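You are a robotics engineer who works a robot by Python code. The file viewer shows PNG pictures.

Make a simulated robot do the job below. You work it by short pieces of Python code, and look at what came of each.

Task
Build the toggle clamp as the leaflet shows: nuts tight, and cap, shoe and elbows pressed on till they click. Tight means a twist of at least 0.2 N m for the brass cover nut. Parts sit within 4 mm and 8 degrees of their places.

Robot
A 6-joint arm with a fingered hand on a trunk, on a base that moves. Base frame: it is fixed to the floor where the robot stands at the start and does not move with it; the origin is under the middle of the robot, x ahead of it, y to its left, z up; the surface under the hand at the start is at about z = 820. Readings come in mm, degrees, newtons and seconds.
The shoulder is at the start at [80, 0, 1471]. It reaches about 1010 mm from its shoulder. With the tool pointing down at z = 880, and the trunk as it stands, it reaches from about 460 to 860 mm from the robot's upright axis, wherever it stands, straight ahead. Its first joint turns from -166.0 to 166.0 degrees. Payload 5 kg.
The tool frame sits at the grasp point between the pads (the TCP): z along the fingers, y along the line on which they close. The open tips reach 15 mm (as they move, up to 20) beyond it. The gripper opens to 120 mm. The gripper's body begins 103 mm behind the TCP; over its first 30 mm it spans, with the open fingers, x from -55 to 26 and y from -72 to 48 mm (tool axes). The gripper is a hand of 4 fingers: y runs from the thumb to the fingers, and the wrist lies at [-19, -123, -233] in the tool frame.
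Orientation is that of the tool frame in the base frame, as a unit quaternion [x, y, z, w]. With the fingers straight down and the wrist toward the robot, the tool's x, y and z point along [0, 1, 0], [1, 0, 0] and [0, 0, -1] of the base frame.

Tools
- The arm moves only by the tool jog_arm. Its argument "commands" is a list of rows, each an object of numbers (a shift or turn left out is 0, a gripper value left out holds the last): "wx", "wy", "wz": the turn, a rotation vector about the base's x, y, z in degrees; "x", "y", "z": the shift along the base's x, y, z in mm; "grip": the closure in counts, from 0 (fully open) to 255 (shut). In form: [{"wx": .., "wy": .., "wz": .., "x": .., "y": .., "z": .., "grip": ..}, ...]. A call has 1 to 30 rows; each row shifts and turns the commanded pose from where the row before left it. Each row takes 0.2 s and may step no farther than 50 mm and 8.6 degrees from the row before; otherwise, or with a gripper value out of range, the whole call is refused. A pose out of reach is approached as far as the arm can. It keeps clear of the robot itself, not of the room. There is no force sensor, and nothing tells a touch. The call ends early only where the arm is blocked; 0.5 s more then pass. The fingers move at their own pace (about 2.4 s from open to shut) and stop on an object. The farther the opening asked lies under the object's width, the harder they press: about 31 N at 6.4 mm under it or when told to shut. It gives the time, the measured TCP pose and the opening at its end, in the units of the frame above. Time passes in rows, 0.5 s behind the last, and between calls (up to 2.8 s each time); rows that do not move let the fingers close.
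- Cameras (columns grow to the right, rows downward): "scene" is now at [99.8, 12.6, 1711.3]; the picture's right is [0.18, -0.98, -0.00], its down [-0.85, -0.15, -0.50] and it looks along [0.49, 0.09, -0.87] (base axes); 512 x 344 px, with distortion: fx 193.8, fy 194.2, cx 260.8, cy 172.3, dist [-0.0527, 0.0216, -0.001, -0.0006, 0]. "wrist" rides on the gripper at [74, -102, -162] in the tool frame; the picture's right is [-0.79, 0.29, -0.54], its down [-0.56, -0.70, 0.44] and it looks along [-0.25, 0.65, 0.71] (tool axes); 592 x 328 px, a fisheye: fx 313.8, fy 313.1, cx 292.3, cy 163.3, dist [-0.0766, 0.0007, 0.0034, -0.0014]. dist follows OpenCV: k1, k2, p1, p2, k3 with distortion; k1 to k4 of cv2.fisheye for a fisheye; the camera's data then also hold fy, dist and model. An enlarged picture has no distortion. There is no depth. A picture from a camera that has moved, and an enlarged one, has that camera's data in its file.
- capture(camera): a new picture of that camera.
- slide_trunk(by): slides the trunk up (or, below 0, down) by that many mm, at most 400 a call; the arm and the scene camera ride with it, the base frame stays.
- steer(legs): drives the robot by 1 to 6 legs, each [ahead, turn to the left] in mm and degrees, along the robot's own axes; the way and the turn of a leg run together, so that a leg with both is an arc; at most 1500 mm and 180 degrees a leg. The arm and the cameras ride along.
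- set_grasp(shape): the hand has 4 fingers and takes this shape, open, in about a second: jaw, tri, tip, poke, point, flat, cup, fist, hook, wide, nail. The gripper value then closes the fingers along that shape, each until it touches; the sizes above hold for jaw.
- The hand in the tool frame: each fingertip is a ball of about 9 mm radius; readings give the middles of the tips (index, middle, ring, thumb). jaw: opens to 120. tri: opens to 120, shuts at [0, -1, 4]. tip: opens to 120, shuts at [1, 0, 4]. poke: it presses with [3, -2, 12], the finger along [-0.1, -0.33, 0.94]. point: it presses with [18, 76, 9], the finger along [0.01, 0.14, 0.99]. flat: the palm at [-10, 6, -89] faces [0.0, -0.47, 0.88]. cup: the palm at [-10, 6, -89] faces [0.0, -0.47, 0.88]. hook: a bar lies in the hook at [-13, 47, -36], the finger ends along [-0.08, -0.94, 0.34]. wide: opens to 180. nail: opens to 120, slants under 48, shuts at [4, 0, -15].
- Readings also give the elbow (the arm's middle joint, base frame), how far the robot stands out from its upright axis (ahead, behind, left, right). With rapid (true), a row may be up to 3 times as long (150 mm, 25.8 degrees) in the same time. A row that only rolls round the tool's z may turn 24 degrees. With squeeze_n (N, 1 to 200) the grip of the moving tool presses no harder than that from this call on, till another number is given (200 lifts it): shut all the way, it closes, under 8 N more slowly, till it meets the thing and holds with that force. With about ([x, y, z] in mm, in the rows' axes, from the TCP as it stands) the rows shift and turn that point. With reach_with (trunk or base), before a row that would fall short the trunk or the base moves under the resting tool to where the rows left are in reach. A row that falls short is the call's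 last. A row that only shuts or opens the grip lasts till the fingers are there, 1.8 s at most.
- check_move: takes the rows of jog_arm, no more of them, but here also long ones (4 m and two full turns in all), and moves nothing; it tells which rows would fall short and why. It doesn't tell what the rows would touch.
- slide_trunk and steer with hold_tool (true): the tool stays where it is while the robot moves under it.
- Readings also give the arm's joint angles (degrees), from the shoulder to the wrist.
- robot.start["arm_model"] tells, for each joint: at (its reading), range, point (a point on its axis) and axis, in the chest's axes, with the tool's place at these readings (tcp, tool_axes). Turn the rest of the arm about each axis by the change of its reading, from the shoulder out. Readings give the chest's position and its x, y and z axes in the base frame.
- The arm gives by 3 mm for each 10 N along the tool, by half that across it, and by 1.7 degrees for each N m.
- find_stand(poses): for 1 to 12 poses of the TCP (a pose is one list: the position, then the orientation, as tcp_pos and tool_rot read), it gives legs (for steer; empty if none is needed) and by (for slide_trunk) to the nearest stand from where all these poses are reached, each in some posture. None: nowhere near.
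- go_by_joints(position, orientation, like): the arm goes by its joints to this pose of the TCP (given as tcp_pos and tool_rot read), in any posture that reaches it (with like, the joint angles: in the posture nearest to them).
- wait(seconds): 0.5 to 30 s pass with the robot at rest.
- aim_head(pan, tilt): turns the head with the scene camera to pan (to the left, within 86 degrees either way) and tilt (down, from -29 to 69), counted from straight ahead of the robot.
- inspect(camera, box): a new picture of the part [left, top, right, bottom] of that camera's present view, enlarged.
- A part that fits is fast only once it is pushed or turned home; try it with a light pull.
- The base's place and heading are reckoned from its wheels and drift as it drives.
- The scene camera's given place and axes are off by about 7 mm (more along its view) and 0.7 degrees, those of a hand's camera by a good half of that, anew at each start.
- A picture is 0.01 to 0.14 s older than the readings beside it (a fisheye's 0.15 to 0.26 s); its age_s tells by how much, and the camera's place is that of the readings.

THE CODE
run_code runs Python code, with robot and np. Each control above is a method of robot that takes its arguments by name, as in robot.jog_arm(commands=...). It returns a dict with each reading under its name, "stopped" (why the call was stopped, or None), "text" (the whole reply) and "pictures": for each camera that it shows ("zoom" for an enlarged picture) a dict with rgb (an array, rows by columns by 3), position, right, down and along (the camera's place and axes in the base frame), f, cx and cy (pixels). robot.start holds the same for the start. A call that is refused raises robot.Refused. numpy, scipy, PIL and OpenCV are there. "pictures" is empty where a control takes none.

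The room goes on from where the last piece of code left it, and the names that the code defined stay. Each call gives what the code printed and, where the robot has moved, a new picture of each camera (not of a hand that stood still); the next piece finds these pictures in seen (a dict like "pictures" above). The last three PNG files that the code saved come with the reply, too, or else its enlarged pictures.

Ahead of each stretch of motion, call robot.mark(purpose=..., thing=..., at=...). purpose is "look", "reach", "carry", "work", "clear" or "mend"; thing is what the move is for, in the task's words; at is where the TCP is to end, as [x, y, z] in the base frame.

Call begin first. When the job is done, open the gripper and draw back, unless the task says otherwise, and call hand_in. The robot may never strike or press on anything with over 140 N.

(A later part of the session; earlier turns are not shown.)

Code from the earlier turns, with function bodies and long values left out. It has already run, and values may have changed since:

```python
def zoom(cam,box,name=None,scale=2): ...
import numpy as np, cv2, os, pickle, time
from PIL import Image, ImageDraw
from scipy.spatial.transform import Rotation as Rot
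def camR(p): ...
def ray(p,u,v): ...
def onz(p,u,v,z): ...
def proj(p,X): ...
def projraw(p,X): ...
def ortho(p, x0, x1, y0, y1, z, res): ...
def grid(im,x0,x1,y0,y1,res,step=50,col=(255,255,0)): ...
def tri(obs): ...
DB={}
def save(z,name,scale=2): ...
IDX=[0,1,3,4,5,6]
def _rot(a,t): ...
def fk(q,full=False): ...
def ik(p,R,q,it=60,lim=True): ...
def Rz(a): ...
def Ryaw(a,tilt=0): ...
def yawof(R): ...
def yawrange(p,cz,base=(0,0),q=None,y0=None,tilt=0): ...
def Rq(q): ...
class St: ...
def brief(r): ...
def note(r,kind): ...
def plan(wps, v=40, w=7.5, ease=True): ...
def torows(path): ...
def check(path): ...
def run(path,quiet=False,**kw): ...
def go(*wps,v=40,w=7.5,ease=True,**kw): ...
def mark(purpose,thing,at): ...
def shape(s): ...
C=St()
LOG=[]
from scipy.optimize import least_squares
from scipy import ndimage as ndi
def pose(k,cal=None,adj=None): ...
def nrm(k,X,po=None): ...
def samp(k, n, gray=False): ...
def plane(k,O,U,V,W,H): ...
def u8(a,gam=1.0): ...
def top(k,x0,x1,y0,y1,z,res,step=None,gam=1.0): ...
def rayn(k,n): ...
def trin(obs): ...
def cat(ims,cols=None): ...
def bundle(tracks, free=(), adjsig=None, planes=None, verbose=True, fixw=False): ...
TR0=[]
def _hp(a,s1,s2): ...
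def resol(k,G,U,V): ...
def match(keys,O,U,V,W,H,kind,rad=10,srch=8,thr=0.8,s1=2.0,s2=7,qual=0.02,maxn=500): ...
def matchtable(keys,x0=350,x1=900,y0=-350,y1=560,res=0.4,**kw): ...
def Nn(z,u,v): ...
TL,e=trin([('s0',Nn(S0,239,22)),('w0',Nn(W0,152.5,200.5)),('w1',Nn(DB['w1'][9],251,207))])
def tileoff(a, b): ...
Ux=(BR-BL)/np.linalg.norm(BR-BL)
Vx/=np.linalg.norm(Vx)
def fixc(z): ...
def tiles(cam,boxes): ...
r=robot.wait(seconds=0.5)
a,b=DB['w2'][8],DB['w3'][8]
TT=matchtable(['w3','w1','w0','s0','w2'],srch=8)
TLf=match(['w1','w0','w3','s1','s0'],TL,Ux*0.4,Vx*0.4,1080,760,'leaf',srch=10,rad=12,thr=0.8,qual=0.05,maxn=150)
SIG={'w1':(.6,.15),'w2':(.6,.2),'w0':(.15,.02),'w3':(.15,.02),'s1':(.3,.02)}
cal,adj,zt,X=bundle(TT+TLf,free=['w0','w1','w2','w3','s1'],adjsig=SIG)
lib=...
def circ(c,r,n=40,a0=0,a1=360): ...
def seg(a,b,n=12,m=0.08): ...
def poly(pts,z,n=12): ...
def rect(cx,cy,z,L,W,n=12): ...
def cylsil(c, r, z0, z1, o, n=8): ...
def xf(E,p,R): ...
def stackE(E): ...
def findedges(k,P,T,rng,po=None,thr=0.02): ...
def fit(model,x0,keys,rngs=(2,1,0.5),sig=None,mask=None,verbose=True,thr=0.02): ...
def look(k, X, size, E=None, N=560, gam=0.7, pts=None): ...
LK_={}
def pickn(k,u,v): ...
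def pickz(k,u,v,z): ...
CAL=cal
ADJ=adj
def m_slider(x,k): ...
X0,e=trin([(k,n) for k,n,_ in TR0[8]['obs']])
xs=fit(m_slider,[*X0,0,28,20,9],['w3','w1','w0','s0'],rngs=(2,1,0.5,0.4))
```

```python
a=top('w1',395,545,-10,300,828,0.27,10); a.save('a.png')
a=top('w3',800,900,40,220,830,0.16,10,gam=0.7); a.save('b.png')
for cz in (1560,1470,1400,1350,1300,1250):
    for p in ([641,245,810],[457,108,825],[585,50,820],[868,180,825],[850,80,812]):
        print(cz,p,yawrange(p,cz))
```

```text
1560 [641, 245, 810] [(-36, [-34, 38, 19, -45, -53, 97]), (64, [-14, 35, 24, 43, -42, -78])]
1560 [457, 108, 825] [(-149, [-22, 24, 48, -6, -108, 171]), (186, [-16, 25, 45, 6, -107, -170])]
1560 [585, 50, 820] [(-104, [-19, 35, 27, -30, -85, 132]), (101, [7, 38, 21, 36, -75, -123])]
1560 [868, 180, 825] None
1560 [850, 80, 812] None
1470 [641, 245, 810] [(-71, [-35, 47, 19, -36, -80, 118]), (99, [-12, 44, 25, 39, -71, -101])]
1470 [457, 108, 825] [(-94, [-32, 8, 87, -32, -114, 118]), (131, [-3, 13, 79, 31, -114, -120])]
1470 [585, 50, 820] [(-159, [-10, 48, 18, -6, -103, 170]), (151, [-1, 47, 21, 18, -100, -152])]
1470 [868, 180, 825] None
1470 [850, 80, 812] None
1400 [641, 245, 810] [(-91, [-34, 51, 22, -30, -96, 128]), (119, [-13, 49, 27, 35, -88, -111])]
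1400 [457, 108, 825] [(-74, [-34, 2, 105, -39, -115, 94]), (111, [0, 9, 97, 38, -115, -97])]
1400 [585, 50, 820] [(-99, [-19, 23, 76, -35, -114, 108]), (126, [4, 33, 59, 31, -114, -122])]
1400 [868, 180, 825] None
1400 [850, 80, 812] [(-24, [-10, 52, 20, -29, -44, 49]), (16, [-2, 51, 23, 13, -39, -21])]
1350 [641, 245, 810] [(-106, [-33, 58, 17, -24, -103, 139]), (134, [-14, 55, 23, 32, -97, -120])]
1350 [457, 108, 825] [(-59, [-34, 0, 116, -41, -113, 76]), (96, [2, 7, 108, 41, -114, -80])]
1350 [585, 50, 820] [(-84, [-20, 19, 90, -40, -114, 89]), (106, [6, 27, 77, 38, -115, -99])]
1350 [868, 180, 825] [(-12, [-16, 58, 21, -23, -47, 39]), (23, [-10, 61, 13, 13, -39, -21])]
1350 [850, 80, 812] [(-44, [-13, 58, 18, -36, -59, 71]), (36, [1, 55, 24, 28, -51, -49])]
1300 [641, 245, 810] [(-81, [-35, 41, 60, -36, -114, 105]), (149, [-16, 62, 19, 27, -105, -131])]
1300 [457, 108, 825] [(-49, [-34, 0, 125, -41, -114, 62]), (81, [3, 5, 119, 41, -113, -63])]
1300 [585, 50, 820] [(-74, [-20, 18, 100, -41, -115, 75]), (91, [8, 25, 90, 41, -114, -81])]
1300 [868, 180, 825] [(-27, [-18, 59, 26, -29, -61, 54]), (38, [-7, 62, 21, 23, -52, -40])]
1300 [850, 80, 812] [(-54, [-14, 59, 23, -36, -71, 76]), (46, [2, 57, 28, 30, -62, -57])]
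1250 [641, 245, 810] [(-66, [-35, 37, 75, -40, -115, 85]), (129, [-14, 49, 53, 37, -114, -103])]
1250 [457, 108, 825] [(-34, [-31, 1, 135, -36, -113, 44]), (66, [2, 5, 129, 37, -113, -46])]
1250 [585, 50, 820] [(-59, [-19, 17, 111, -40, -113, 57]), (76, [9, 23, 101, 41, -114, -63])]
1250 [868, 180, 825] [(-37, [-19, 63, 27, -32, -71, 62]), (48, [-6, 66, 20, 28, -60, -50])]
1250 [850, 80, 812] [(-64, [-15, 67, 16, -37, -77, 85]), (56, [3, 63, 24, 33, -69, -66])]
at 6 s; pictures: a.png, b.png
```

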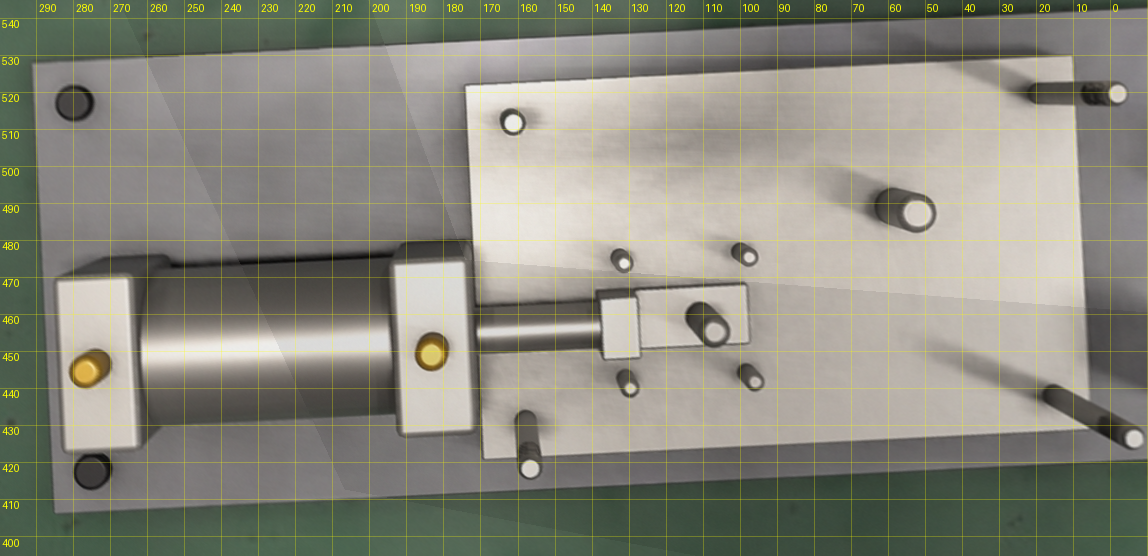

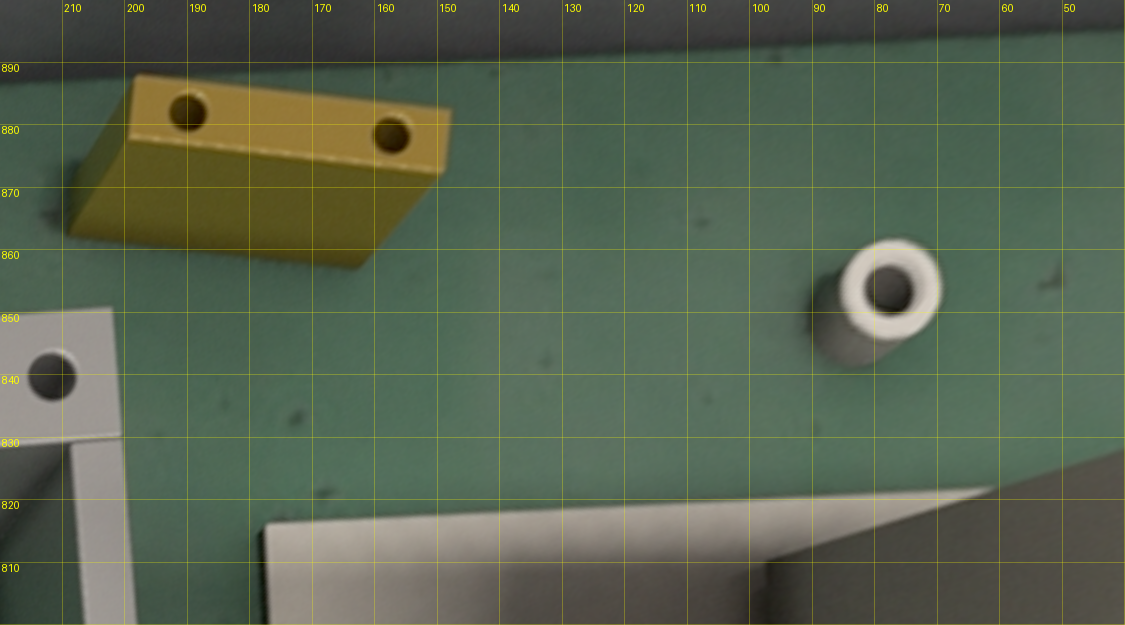

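```python
lib=r'''
def trunk(by,hold=False):
    z0=C.r['chest position'][2]
    r=robot.slide_trunk(by=float(by),hold_tool=hold) if hold else robot.slide_trunk(by=float(by))
    if not hold: C.p=C.p+[0,0,by]
    note(r,'trunk'); brief(r); print('chest',r['chest position'],r['chest position'][2]-z0); return r
def hold(n=3): return [(C.p.copy(),C.R.copy(),C.g)]*n
def gos(*wps,v=40,w=7.5,n=3,**kw):
    pa=plan(list(wps),v,w); return run(pa+[pa[-1]]*n,**kw)
def cnt(op): return float(np.clip(round(257.5-op/0.4635),0,255))
NV=[3]
def wbox(X,size,p=None):
    p=p or RAW['wrist']; X=np.asarray(X,float); uv=projraw(p,X); h=max(size/2/np.linalg.norm(X-p['position'])*p['f'],12)
    H,W=p['rgb'].shape[:2]
    if p['model']!='fisheye': hx,hy=max(h,42),max(h,42)*H/W
    else: hx=hy=h
    l,t,r,b=uv[0]-hx,uv[1]-hy,uv[0]+hx,uv[1]+hy
    l,r=np.clip([l,r],0,W); t,b=np.clip([t,b],0,H)
    if r-l<8 or b-t<8: return None
    return [l,t,r,b]
RAW={}
def snap(spots=(),wide=True,scene=()):
    NV[0]+=1; k='w%d'%NV[0]
    RAW['wrist']=robot.capture(camera='wrist')['pictures']['wrist']
    boxes=[[30,20,260,200],[30,150,230,328],[180,120,380,328],[100,320,330,328],[0,0,592,328]] if wide else [[180,120,380,328],[30,100,260,328]]
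    boxes+=[b for b in (wbox(X,s) for X,s in spots) if b]
    DB[k]=tiles('wrist',boxes); META[k]=dict(p=C.p.copy(),R=C.R.copy(),g=C.g,r={a:b for a,b in C.r.items() if a not in('pictures','text')})
    if scene:
        RAW['scene']=robot.capture(camera='scene')['pictures']['scene']
        DB['s%d'%NV[0]]=tiles('scene',[wbox(X,60,RAW['scene']) for X in scene])
    print('view',k); return k
def more(k,spots):
    DB[k]+=tiles('wrist',[b for b in (wbox(X,s) for X,s in spots) if b])
if 'META' not in globals(): META={}
'''
open('lib8.py','w').write(lib); exec(lib)
META['w3']=dict(p=C.p.copy(),R=C.R.copy(),g=C.g,r=C.r)
mark('reach','black slider block',[641,245,809])
trunk(-100)
pa=plan([([641,245,835],Ryaw(-93.4),cnt(33))],v=20,w=6); print(check(pa))
r=run(pa+[pa[-1]]*3); print(r['fingertips'],r['joint angles'])
k=snap([(xs[:3],60),(C.p+[0,0,15],90)],scene=[[641,245,830],[500,100,830]])
save(DB[k][-1],'a.png'); save(DB['s4'][0],'b.png')
```

```text
t 7.4 tcp [612.5, 225.1, 875.3] yaw -65.2 dev [-2.5  0.1  0.3] [ 0.14 -0.09 -0.18] open 42.7 stop None
chest [0.1, 1.3, 1371.7] -98.70000000000005
every row is in reach
fingertips at the last pose, as now bent (base frame): [[640.0, 215.0, 850.0], [628.0, 250.0, 890.0], [607.0, 255.0, 901.0], [643.0, 277.0, 852.0]]
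t 9.5 tcp [639.0, 245.3, 835.9] yaw -93.6 dev [-2.   0.3  0.9] [-0.11  0.12 -0.15] open 32.4 stop None
[[3.2, 26.3, -14.5], [-11.9, -4.5, -55.3], [-32.8, -8.2, -65.8], [2.4, -26.2, -16.2]] [-33.9, 46.4, 0.0, 41.7, -30.5, -110.0, 122.5]
view w4
at 10 s; pictures: scene, wrist, a.png, b.png
```

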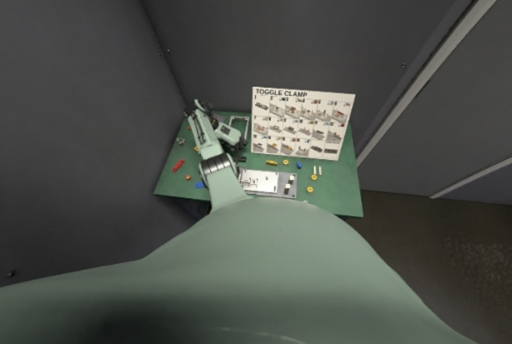

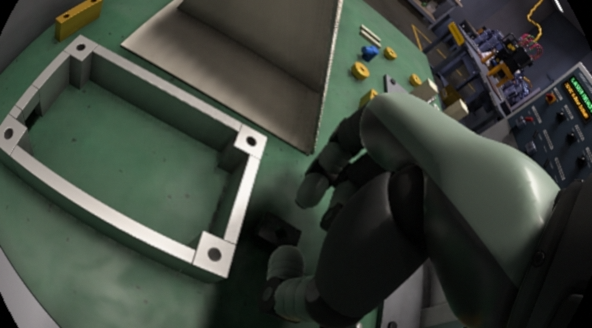

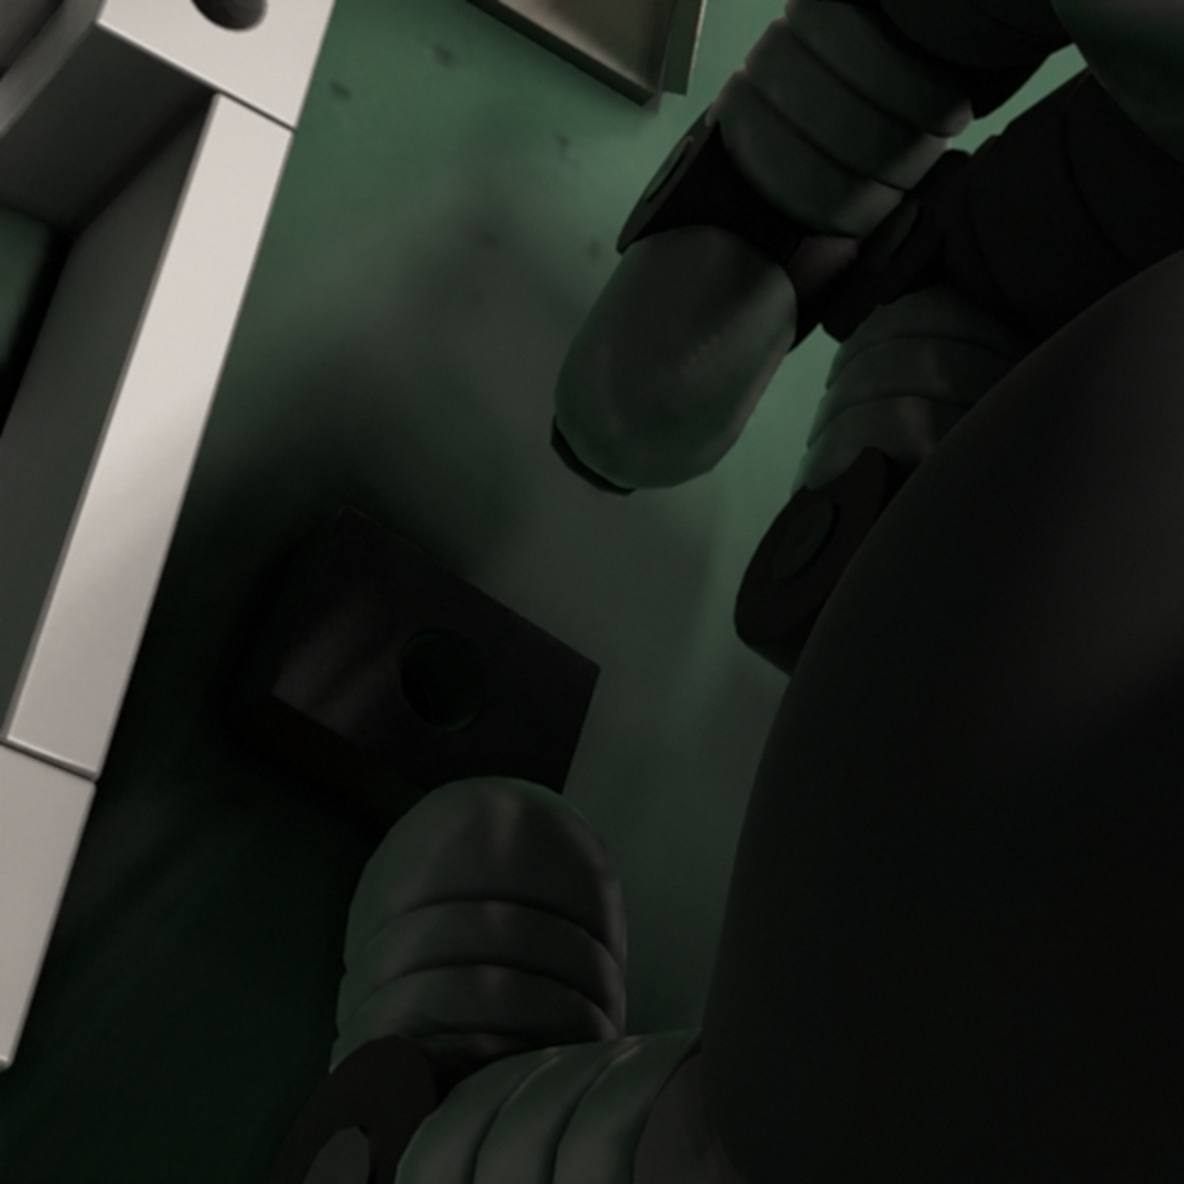

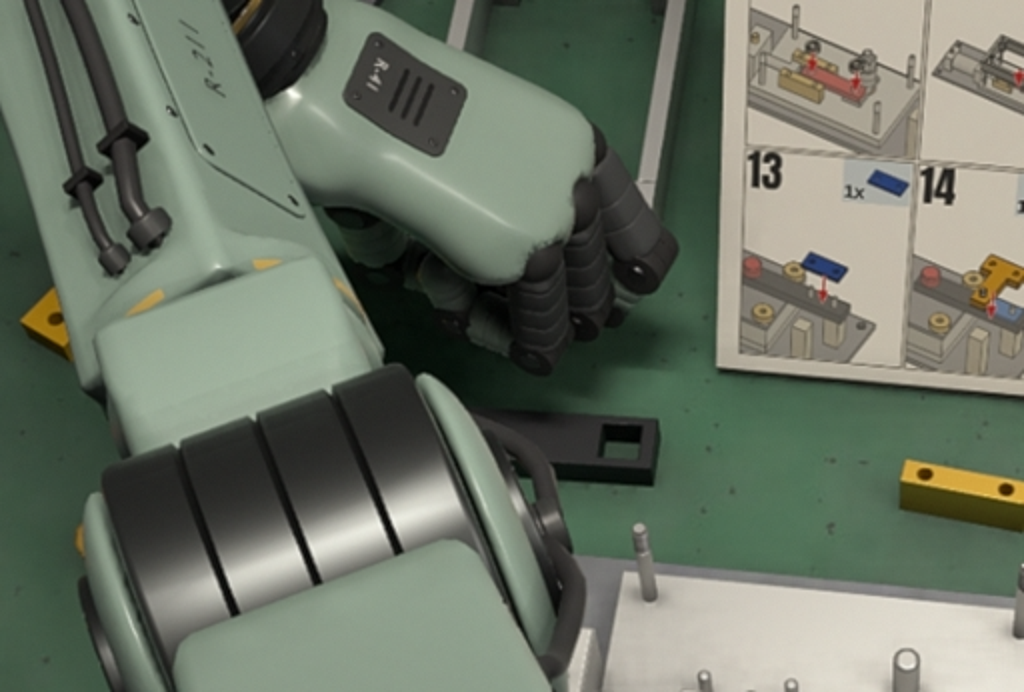

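```python
lib=r'''
def brief(r):
    R=Rq(r['tool_rot']); d=np.array(r['tcp_pos'])-C.p; dr=np.degrees(Rot.from_matrix(R@C.R.T).as_rotvec())
    print('t',r['t'],'tcp',r['tcp_pos'],'yaw %.1f'%yawof(R),'dev',np.round(d,1),np.round(dr,2),'open',r['opening'],'elb',r['elbow'],'q',np.round(np.array(r['joint angles'])[IDX]).astype(int),'stop',r['stopped'])
def hand(k,adj=True):
    # the hand's pose in view k from the camera's given pose (steadier than the readings)
    p=DB[k][0]; o=np.array(p['position'],float); R=camR(p); Rt=R@HC[1].T; t=o-Rt@HC[0]
    a=ADJ.get(k) if adj else None
    if a is not None:
        oc=o+R@CAL['w'][:3]; Q=Rot.from_rotvec(np.radians(a[3:])).as_matrix(); t=oc+a[:3]+Q@(t-oc); Rt=Q@Rt
    return t,Rt
def sphsil(c,r,o,n=40):
    c=np.asarray(c,float); a=c-o; D=np.linalg.norm(a); a/=D; u=np.cross(a,[0,0,1.]); u/=np.linalg.norm(u); v=np.cross(a,u)
    t=np.linspace(0,2*np.pi,n,endpoint=False)[:,None]; rr=r*np.sqrt(1-(r/D)**2); cc=c-a*r*r/D
    return cc+rr*(np.cos(t)*u+np.sin(t)*v),-np.sin(t)*u+np.cos(t)*v
'''
open('lib9.py','w').write(lib); exec(lib)
L=[(DB['w0'][0],robot.start),(DB['w1'][0],LOG[1]['r']),(DB['w3'][0],META['w3']['r']),(DB['w4'][0],META['w4']['r'])]
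tt=np.array([Rq(r['tool_rot']).T@(p['position']-np.array(r['tcp_pos'])) for p,r in L]); print(tt)
HC=[np.array([74.2,-102.3,-161.9]),Rot.from_matrix([Rq(r['tool_rot']).T@camR(p) for p,r in L]).mean().as_matrix()]
print(hand('w4'),C.p,hand('w3',False)[0],hand('w0',False)[0])
ADJ['w4']=np.zeros(6)
TT=matchtable(['w4','w3','w1','w0','s0','s4'],srch=10); print(len(TT))
SIG.update({'w4':(.15,.02),'s4':(.3,.02)})
cal,adj,zt,X=bundle(TT+TLf,free=['w0','w1','w3','w4','s1','s4'],adjsig=SIG)
CAL=cal;ADJ=adj;ZT=zt
t,R=hand('w4'); ft=np.array(META['w4']['r']['fingertips'])@R.T+t; o,_=pose('w4')
E=[sphsil(ft[0],9,o),sphsil(ft[3],9,o)]
Image.fromarray(look('w4',t+[0,0,10],100,E+m_slider(xs,'w4'),N=1000,gam=0.45)).save('a.png')
```

```text
[[  75.62 -102.57 -161.35]
 [  73.94 -102.44 -162.8 ]
 [  73.03 -102.62 -161.6 ]
 [  72.09 -102.05 -161.55]]
(array([636.57, 245.42, 835.57]), array([[ 1.  , -0.06, -0.  ],
       [-0.06, -1.  , -0.  ],
       [-0.  ,  0.  , -1.  ]])) [641. 245. 835.] [613.35 225.75 974.63] [ 705.57 -111.9  1121.65]
114
w [-2.74 -4.4  -1.48 -0.04  0.1   0.45] sd [0.46 0.53 0.79 0.04 0.03 0.04]
s [-3.24  5.48  4.42 -0.68 -0.14  1.18] sd [0.5  0.71 0.9  0.02 0.02 0.05]
zt 816.11 sd 1.05
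s0 340 med 0.061 None
s1 169 med 0.029 [ 0.14 -0.25  0.06 -0.01  0.    0.02]
s4 24 med 0.120 [-0.02 -0.07  0.19 -0.01 -0.    0.  ]
w0 166 med 0.030 [-0.    0.03 -0.17  0.    0.02  0.06]
w1 228 med 0.038 [ 0.51 -0.43  0.17  0.05 -0.    0.13]
w3 68 med 0.060 [-0.08  0.03  0.37 -0.02 -0.01 -0.07]
w4 22 med 0.113 [ 0.05 -0.03 -0.21 -0.   -0.    0.01]
at 10 s; pictures: a.png
```

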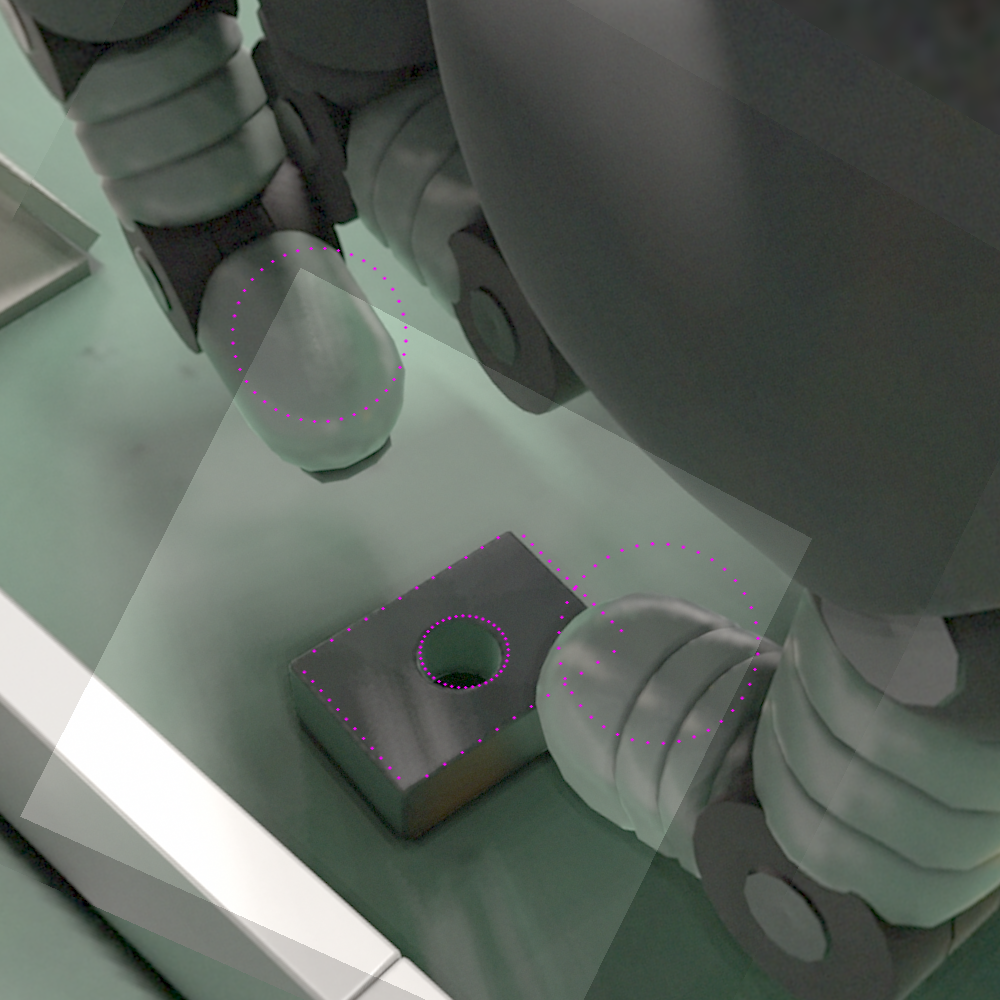

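```python
def rescale(tr,fw,fs):
    return [dict(obs=[(k,n*(fw if k[0]=='w' else fs),s) for k,n,s in t['obs']],pl=t.get('pl')) for t in tr]
def cost(tr,cal,adj,X):
    c=0
    for t,x in zip(tr,X):
        for k,n,s in t['obs']:
            o,R=pose(k,cal,adj); d=R@np.r_[n,1]; d/=np.linalg.norm(d); e=np.linalg.norm(np.cross(x-o,d))/s; c+=4*np.log1p(e*e/4)
    return c
allk=['w0','w1','w3','w4','s0','s1','s4']; BIG={k:(3,.5) for k in allk}
for fw,fs in ((1,1),(1.005,1),(0.995,1),(1,1.005),(1,0.995)):
    tr=rescale(TT+TLf,fw,fs)
    cal,adj,zt,X=bundle(tr,free=allk,adjsig=BIG,verbose=(fw==1 and fs==1)); print(fw,fs,cost(tr,cal,adj,X))
```

```text
w [ 0.32 -4.51 -0.21  0.17 -0.08  0.08] sd [2.15 1.57 1.9  0.23 0.23 0.23]
s [ 2.43  2.06  9.74 -0.66 -0.32  0.7 ] sd [0.6  0.55 2.15 0.1  0.12 0.14]
zt 820.84 sd 2.77
s0 340 med 0.057 [ 0.02 -0.4  -1.23  0.1   0.08 -0.06]
s1 169 med 0.029 [ 0.22 -0.7  -1.23  0.09  0.08 -0.03]
s4 24 med 0.097 [ 0.15  0.88  1.17  0.01  0.13 -0.08]
w0 166 med 0.027 [-0.07  2.3  -1.16  0.08  0.09  0.07]
w1 228 med 0.032 [ 0.33 -0.28 -0.06  0.1   0.    0.12]
w3 68 med 0.053 [-0.61 -0.57  0.9  -0.09 -0.03 -0.11]
w4 22 med 0.087 [-0.12 -1.16  1.64 -0.14  0.02 -0.01]
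1 1 431.66599965187976
1.005 1 538.5756058118656
0.995 1 509.33412073220984
1 1.005 443.37299076834785
1 0.995 430.74965354158076
at 10 s; pictures: none, as the robot has not moved
```

```python
s=open('lib5.py').read()
s=s.replace("""        return X,np.einsum('nij,nj->ni',M,X[ti]-O)
""","""        dd=np.linalg.norm(X[ti]-O,axis=1)
        if not D0: D0.append(dd)
        return X,np.einsum('nij,nj->ni',M,X[ti]-O)*(D0[0]/dd)[:,None]
""").replace("    def unpack(x):","    D0=[]\n    def unpack(x):").replace("print('zt %.2f sd %.2f'%(zt,sd[12]))","print('zt %.2f sd %.2f cost %.1f'%(zt,sd[12],2*s.cost))")
open('lib5.py','w').write(s); exec(s)
cal,adj,zt,X=bundle(TT+TLf,free=allk,adjsig=BIG)
SIG.update({'s0':(.2,.02),'w0':(.1,.01),'w3':(.1,.01),'w4':(.1,.01)})
cal,adj,zt,X=bundle(TT+TLf,free=allk,adjsig=SIG)
```

```text
w [-2.06 -3.02 -1.15 -0.01  0.07  0.32] sd [2.09 1.81 1.9  0.23 0.23 0.23]
s [-2.57  6.11  4.05 -0.66 -0.17  1.09] sd [0.43 1.71 0.94 0.09 0.09 0.11]
zt 815.82 sd 3.26 cost 443.3
s0 340 med 0.058 [-0.03  0.02  0.01  0.03  0.06 -0.07]
s1 169 med 0.030 [ 0.17 -0.24  0.01  0.02  0.06 -0.04]
s4 24 med 0.096 [ 0.14  1.19  1.38 -0.05  0.11 -0.09]
w0 166 med 0.027 [-0.01  0.99 -0.07  0.08  0.08 -0.01]
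w1 228 med 0.032 [0.45 0.38 0.41 0.1  0.   0.04]
w3 68 med 0.054 [ 0.16  0.4   0.47 -0.09 -0.03 -0.2 ]
w4 22 med 0.088 [ 0.16 -0.46 -0.22 -0.14  0.02 -0.09]
w [-2.95 -4.38 -1.79 -0.05  0.12  0.47] sd [0.96 0.72 1.09 0.05 0.04 0.06]
s [-3.75  5.66  4.12 -0.66 -0.11  1.2 ] sd [1.15 0.94 1.37 0.03 0.05 0.07]
zt 816.12 sd 1.57 cost 556.2
s0 340 med 0.059 [-0.02  0.   -0.06  0.01  0.   -0.01]
s1 169 med 0.029 [ 0.04  0.01 -0.01 -0.01 -0.    0.  ]
s4 24 med 0.121 [-0.   -0.01  0.15 -0.    0.    0.  ]
w0 166 med 0.033 [-0.01  0.03 -0.13 -0.    0.01  0.04]
w1 228 med 0.040 [ 0.63 -0.46  0.17  0.06 -0.    0.13]
w3 68 med 0.076 [-0.05 -0.02  0.32 -0.01 -0.01 -0.04]
w4 22 med 0.132 [ 0.04  0.01 -0.19  0.    0.    0.01]
at 10 s; pictures: none, as the robot has not moved
```

```python
SIG.update({'w0':(.3,.06),'w3':(.3,.06),'w4':(.3,.06)})
cal,adj,zt,X=bundle(TT+TLf,free=allk,adjsig=SIG); CAL=cal;ADJ=adj;ZT=zt
ims=[]
for k,r in (('w0',robot.start),('w1',LOG[1]['r']),('w3',META['w3']['r'])):
    t,R=hand(k); ft=np.array(r['fingertips'])@R.T+t; o,_=pose(k)
    E=[sphsil(f,9,o) for f in ft]
    ims.append(look(k,t+[0,0,10],170 if k=='w0' else 120,E,N=600,gam=0.45))
t,R=hand('w3'); ft=np.array(META['w3']['r']['fingertips'])@R.T+t; o,_=pose('s2'); ADJ['s2']=ADJ['s1']
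ims.append(look('s2',t+[0,0,10],150,[sphsil(f,9,o) for f in ft],N=600,gam=0.5))
cat(ims,2).save('a.png')
```

```text
w [-2.06 -4.04 -1.09  0.01  0.06  0.37] sd [1.07 1.07 1.43 0.08 0.07 0.09]
s [-1.53  5.54  4.03 -0.7  -0.19  1.09] sd [1.59 1.3  1.66 0.03 0.06 0.11]
zt 816.02 sd 2.10 cost 462.2
s0 340 med 0.059 [-0.01  0.   -0.06  0.01  0.   -0.01]
s1 169 med 0.030 [ 0.09  0.01 -0.05 -0.01 -0.    0.  ]
s4 24 med 0.101 [-0.07 -0.01  0.18 -0.    0.    0.  ]
w0 166 med 0.028 [ 0.02  0.05 -0.16  0.02  0.07  0.07]
w1 228 med 0.032 [ 0.23 -0.4   0.25  0.06  0.02  0.13]
w3 68 med 0.057 [-0.15  0.21  0.39 -0.05  0.01 -0.1 ]
w4 22 med 0.101 [ 0.08 -0.17 -0.28 -0.04  0.01  0.  ]
at 10 s; pictures: a.png
```

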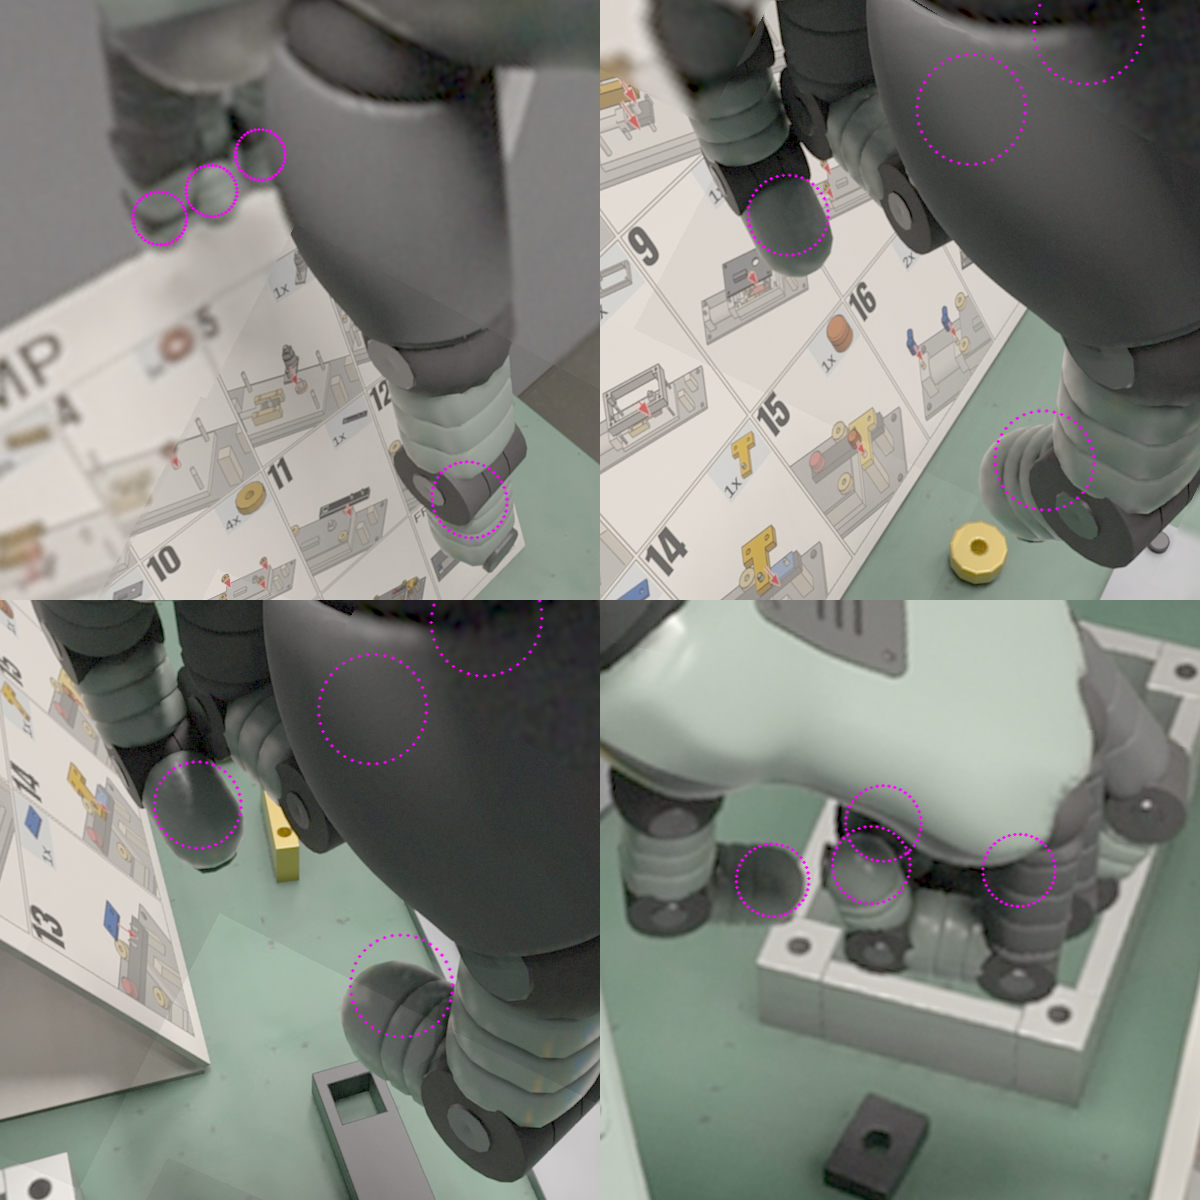

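```python
xs=fit(m_slider,xs,['w4','w3','w1','w0'],rngs=(1.5,0.8,0.5,0.4),thr=0.01)
def dev(k):
    t,R=hand(k,False); return t-META[k]['p'], np.degrees(Rot.from_matrix(R@META[k]['R'].T).as_rotvec())
d,_=dev('w4'); print(d)
def quick():
    p=robot.capture(camera='wrist')['pictures']['wrist']; R=camR(p)@HC[1].T; t=p['position']-R@HC[0]
    print('  hand',t,'dev',t-C.p,np.degrees(Rot.from_matrix(R@C.R.T).as_rotvec()),'tips',C.r['fingertips'][0],C.r['fingertips'][3]); return t,R
tgt=np.array([xs[0]-3,xs[1],819])-d
gos((tgt,C.R),v=10,n=2); quick()
k=snap([(C.p+[0,0,10],80)],wide=False); ADJ[k]=ADJ['w4']
t,R=hand(k); ft=np.array(C.r['fingertips'])@R.T+t; o,_=pose(k)
Image.fromarray(look(k,t+[0,0,10],80,[sphsil(ft[0],9,o),sphsil(ft[3],9,o)]+m_slider(xs,k),N=1000,gam=0.45)).save('a.png')
```

```text
x [642.4  245.53 825.7   -3.7   29.58  20.02   9.44] sd [0.03 0.03 0.06 0.23 0.08 0.07 0.06]
  w4 84/88 med 0.11; w3 88/88 med 0.07; w1 88/88 med 0.21; w0 88/88 med 0.13
[-4.43  0.42  0.57]
t 10.4 tcp [642.2, 245.0, 817.5] yaw -93.6 dev [-1.6 -0.1 -0.9] [-0.11  0.12 -0.15] open 32.4 elb [355.3, 183.1, 1132.1] q [ -34   49   34  -30 -106  125] stop None
  hand [642.35 245.83 818.21] dev [-1.49  0.71 -0.23] [-0.02  0.19 -0.22] tips [3.2, 26.3, -14.5] [2.4, -26.2, -16.2]
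view w5
at 10 s; pictures: scene, wrist, a.png
```

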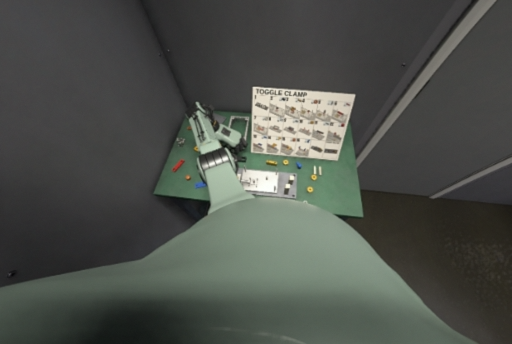

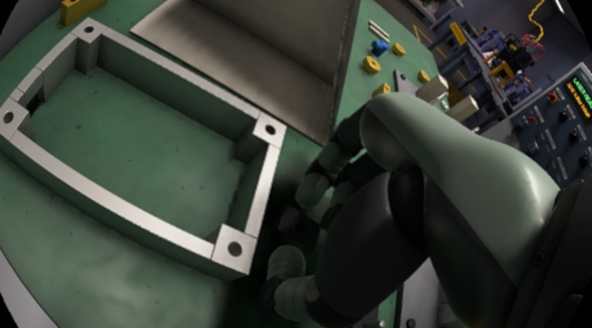

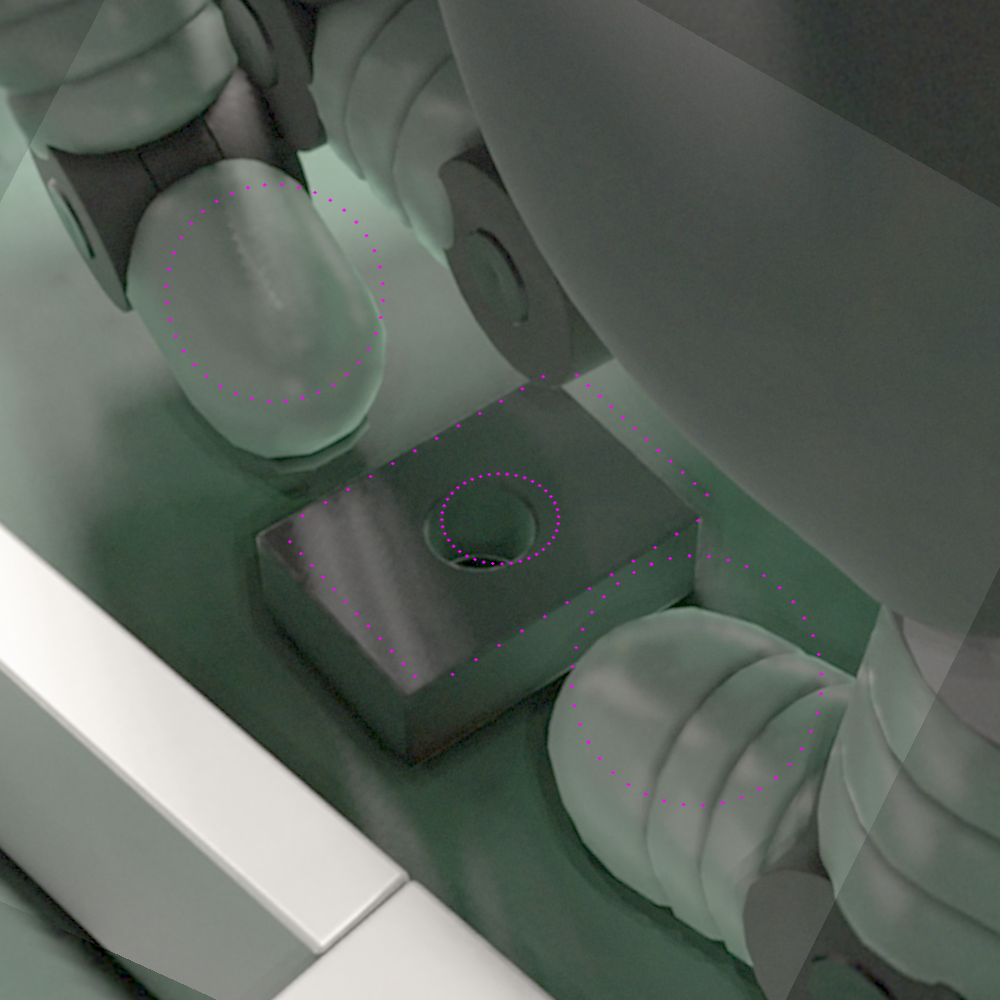

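```python
def relfit(k,edges,p0,yaw0,sigz=30,rngs=(3,1.5,0.7,0.4),mask=None,thr=0.01,verbose=True,free_tilt=False):
    # pose of a known part in view k; returns base-frame x (as this view has it) and its place in the tool frame
    def Rof(x): return Rot.from_rotvec(np.radians([x[4],x[5],0])).as_matrix()@Rz(x[3])
    def m(x,kk):
        R=Rof(x); o=R.T@(pose(kk)[0]-x[:3]); return xf(edges(o) if callable(edges) else edges,x[:3],R)
    x=fit(m,[*p0,yaw0,0,0],[k],rngs=rngs,sig=[30,30,sigz,30]+([10,10] if free_tilt else [.001,.001]),mask=mask,thr=thr,verbose=verbose)
    t,R=hand(k); return x,R.T@(x[:3]-t),m(x,k)
def box(L,W,H,holes=(),n=12):
    def f(o):
        E=rect(0,0,0,L,W,n)+[circ([a,b,0],d/2,28) for a,b,d in holes]
        c=[(-L/2,-W/2),(L/2,-W/2),(L/2,W/2),(-L/2,W/2)]
        for i in range(4):
            a,b=np.array(c[i]),np.array(c[(i+1)%4]); nn=np.array([b[1]-a[1],a[0]-b[0]])
            vis=(o[:2]-a)@nn>0
            E.append(seg([*a,-H],[*b,-H],n) if vis else seg([*a,0],[*b,0],n,0.12))
        return E
    return f
SL=box(30,20,8,[(0,0,9.5)])
for kk in ('w4','w5'):
    x,xt,E=relfit(kk,SL,xs[:3],xs[3],sigz=0.01); print(kk,xt)
gos((C.p+[-3.2,0,-5],C.R),v=10,n=3); quick()
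k=snap([(C.p+[0,0,10],80)],wide=False); ADJ[k]=ADJ['w4']
x,xt,E=relfit(k,SL,xs[:3],xs[3],sigz=0.01); print(k,xt)
Image.fromarray(look(k,hand(k)[0]+[0,0,10],80,E,N=1000,gam=0.45)).save('a.png')
```

```text
x [642.68 245.43 825.7   -3.86  -0.    -0.  ] sd [0.04 0.04 0.01 0.27 0.   0.  ]
  w4 118/124 med 0.07
w4 [ 6.03 -0.71  9.64]
x [644.41 244.99 825.7   -4.6   -0.    -0.  ] sd [0.04 0.05 0.01 0.33 0.   0.  ]
  w5 123/124 med 0.09
w5 [ 1.99  0.43 -7.7 ]
t 11.3 tcp [638.5, 245.4, 814.3] yaw -93.6 dev [-2.1  0.3  0.9] [-0.11  0.12 -0.15] open 32.6 elb [353.1, 184.0, 1128.3] q [ -34   48   35  -30 -106  125] stop None
  hand [637.27 244.46 815.13] dev [-3.37 -0.65  1.69] [-0.14  0.2  -0.13] tips [3.9, 25.1, -15.3] [2.4, -26.2, -16.2]
view w6
x [642.02 243.35 825.7   -4.22  -0.    -0.  ] sd [0.04 0.05 0.01 0.31 0.   0.  ]
  w6 124/124 med 0.10
w6 [  4.68   0.57 -10.79]
at 11 s; pictures: scene, wrist, a.png
```

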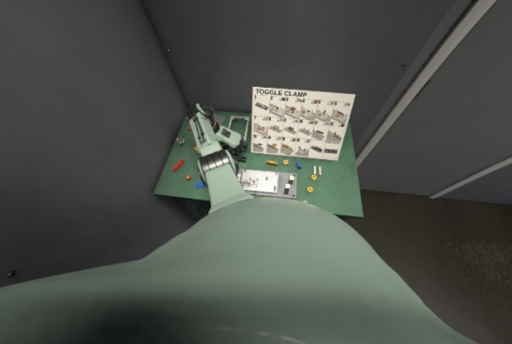

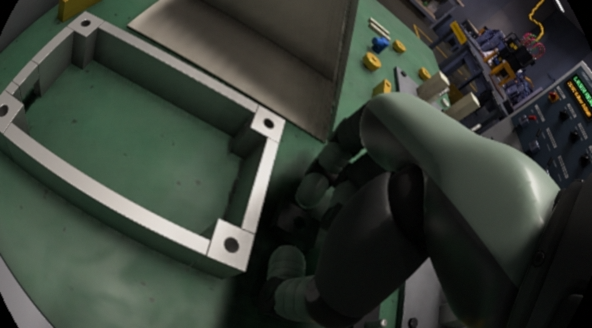

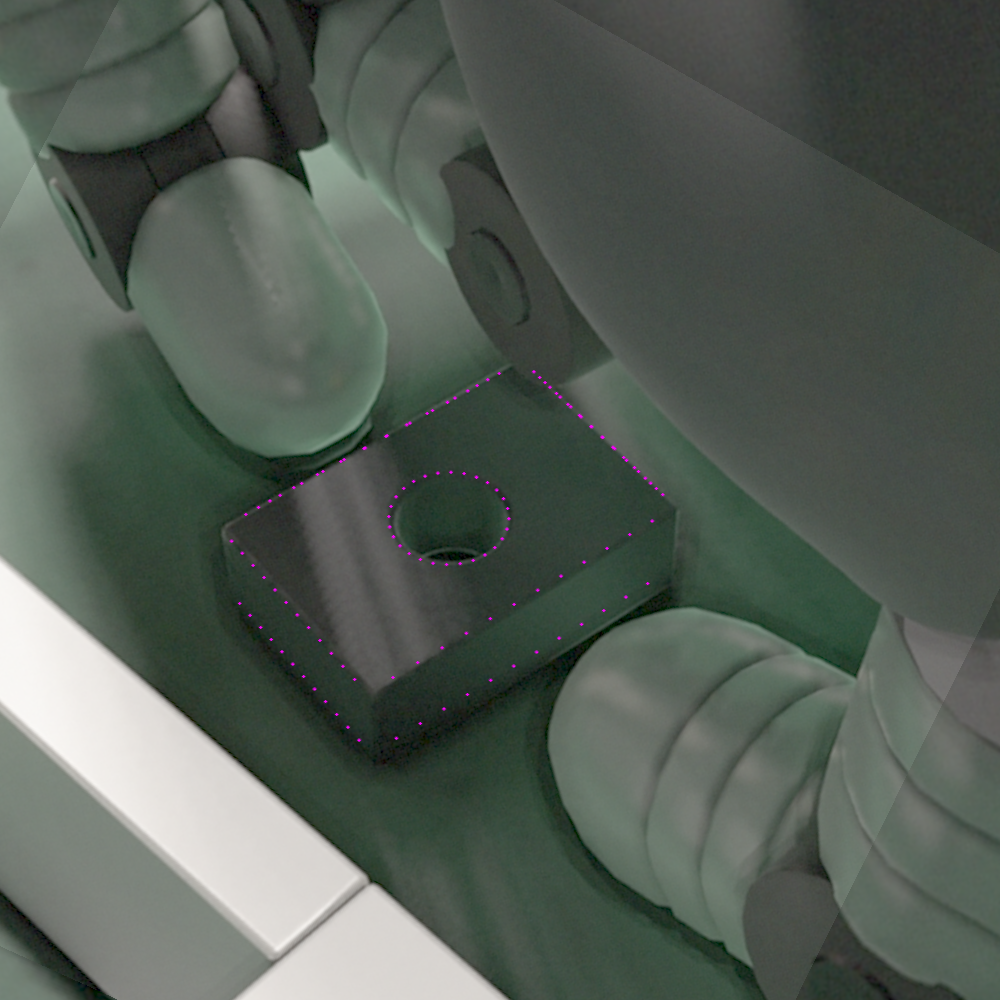

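```python
SL=box(30,20,10,[(0,0,9.5)])
def grip(g,sq=None,dz=0,n=1):
    pa=[(C.p+[0,0,dz],C.R.copy(),g)] if dz else []
    pa+=[(C.p+[0,0,dz],C.R.copy(),g)]*n
    r=run(pa,**({'squeeze_n':sq} if sq else {})); print('  tips',r['fingertips'][0],r['fingertips'][3]); return r
run([(C.p+[0,0,1.2],C.R.copy(),C.g),(C.p+[0,0,1.2],C.R.copy(),255),(C.p+[0,0,1.2],C.R.copy(),255)],squeeze_n=6); quick()
k=snap([(C.p+[0,0,10],70)],wide=False); ADJ[k]=ADJ['w4']
x,xt,E=relfit(k,SL,hand(k)[0]+hand(k)[1]@xt,xs[3],sigz=0.01); print(k,xt)
Image.fromarray(look(k,hand(k)[0]+[0,0,10],70,E,N=1000,gam=0.45)).save('a.png')
```

```text
t 13.2 tcp [638.6, 246.8, 814.0] yaw -93.6 dev [-2.   1.7 -0.6] [-0.11  0.12 -0.15] open 14.8 elb [352.4, 185.2, 1129.1] q [ -34   48   36  -30 -106  125] stop None
  hand [638.31 245.58 813.78] dev [-2.33  0.47 -0.86] [-0.05  0.13 -0.11] tips [3.5, 15.1, -13.9] [3.0, -20.2, -17.4]
view w7
x [644.07 245.36 824.35  -6.57  -0.    -0.  ] sd [0.05 0.05 0.01 0.34 0.   0.  ]
  w7 109/124 med 0.13
w7 [  5.64  -0.4  -10.79]
at 13 s; pictures: scene, wrist, a.png
```

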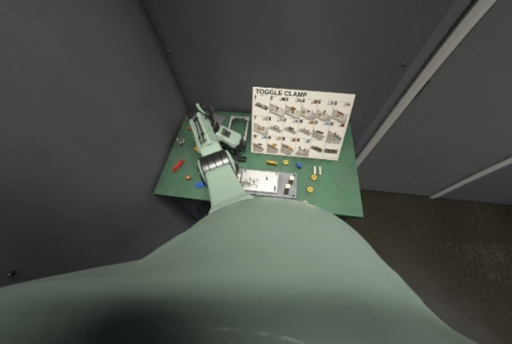

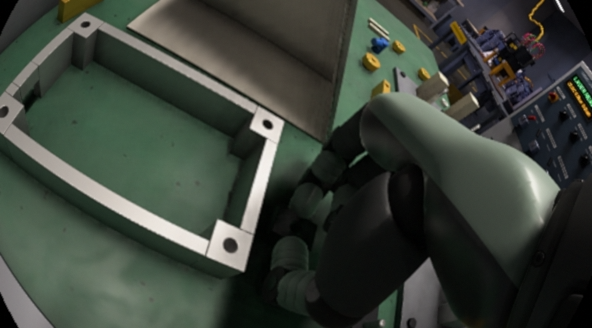

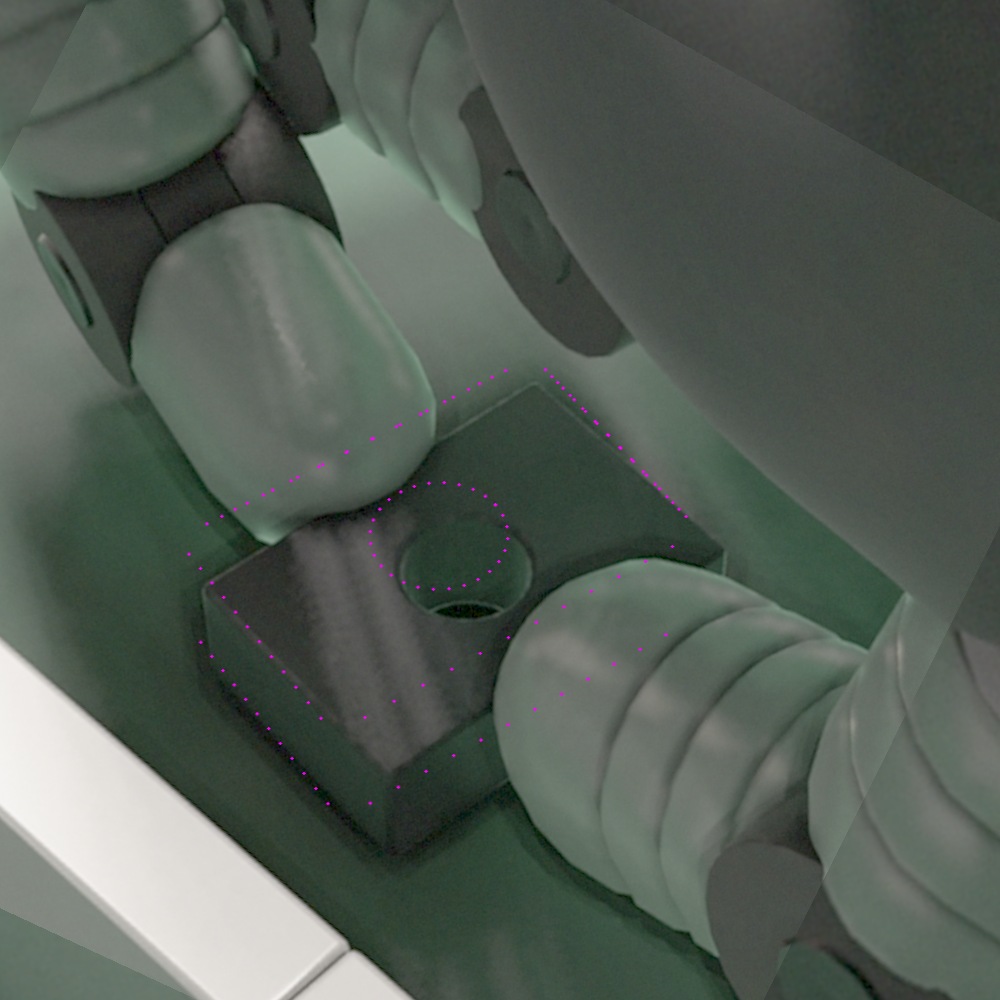

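```python
lib=r'''
def raydist(o,P,a,b):
    # distance of the rays o->P from the segment a-b
    D=P-o; D=D/np.linalg.norm(D,axis=1)[:,None]; ts=np.linspace(0,1,7)[:,None]; S=a+(b-a)*ts-o
    return np.linalg.norm(np.cross(D[:,None],S[None]),axis=2).min(1)
def fmask(k,P,r=10.8):
    if k not in META: return np.ones(len(P),bool)
    t,R=hand(k); o=R.T@(pose(k)[0]-t); Pt=(P-t)@R; ft=np.array(META[k]['r']['fingertips']); nail=META[k]['r']['shape']=='nail' and META[k]['r']['opening']<50
    off=np.array([1.5,-1.5,4.5]); i=ft[0]+off; th=ft[3]+off
    di,dt=(np.array([0,20,-6.]),np.array([0,-22,-4.])) if nail else (np.array([0,10,-22.]),np.array([0,-10,-22.]))
    m=(raydist(o,Pt,th,th+dt)>r)&(raydist(o,Pt,th+dt,th+dt+[0,-5,-30])>r+1)
    return m&(raydist(o,Pt,i,i+di)>r-1)
def toolpose(k,x):
    t,R=hand(k); Rp=Rot.from_rotvec(np.radians([x[4],x[5],0])).as_matrix()@Rz(x[3]); return R.T@(x[:3]-t),R.T@Rp
def showfit(k,X,size,E,N=1000,gam=0.5):
    P,T=stackE(E); m=fmask(k,P); return look(k,X,size,[(P[m],T[m])],N=N,gam=gam)
'''
open('lib10.py','w').write(lib); exec(lib)
t,R=hand('w7')
x,xt,E=relfit('w7',SL,t+R@[4.7,-3,-10.8],-4,sigz=0.01,mask=fmask,rngs=(1.5,1,.5,.4)); print(xt)
x,xt,E=relfit('w7',SL,x[:3],x[3],sigz=3,mask=fmask,rngs=(1,.5,.4),free_tilt=True); print(xt)
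im7=showfit('w7',x[:3],55,E,600)
mark('carry','black slider block',[458,110,828])
gos((C.p+[0,0,24],C.R),v=8,n=2)
k=snap([(C.p+[0,0,10],70)],wide=False)
t,R=hand(k)
x,xt,E=relfit(k,SL,t+R@xt,x[3],sigz=3,mask=fmask,rngs=(1.5,1,.5,.4),free_tilt=True); print(xt, C.r['fingertips'])
cat([im7,showfit(k,x[:3],55,E,600)]).save('a.png')
```

```text
x [644.35 248.64 824.35  -2.48   0.    -0.  ] sd [0.05 0.06 0.01 0.37 0.   0.  ]
  w7 90/124 med 0.10
[  5.73  -3.69 -10.8 ]
x [643.42 247.56 822.54  -1.41  -1.28  -1.55] sd [0.23 0.29 0.47 0.35 0.6  0.41]
  w7 89/124 med 0.04
[ 4.87 -2.56 -8.99]
t 14.5 tcp [637.5, 245.8, 838.4] yaw -93.6 dev [-3.1  0.7 -0.2] [-0.11  0.12 -0.15] open 14.6 elb [348.3, 180.4, 1117.9] q [ -34   46   42  -31 -110  122] stop None
view w8
x [642.6  247.15 845.33  -2.48   0.11   1.79] sd [0.21 0.28 0.45 0.32 0.6  0.44]
  w8 92/124 med 0.03
[ 4.6  -2.37 -7.75] [[5.5, 15.7, -14.2], [-11.0, -3.8, -70.2], [-33.7, -4.5, -78.0], [3.4, -19.6, -15.6]]
at 15 s; pictures: scene, wrist, a.png
```

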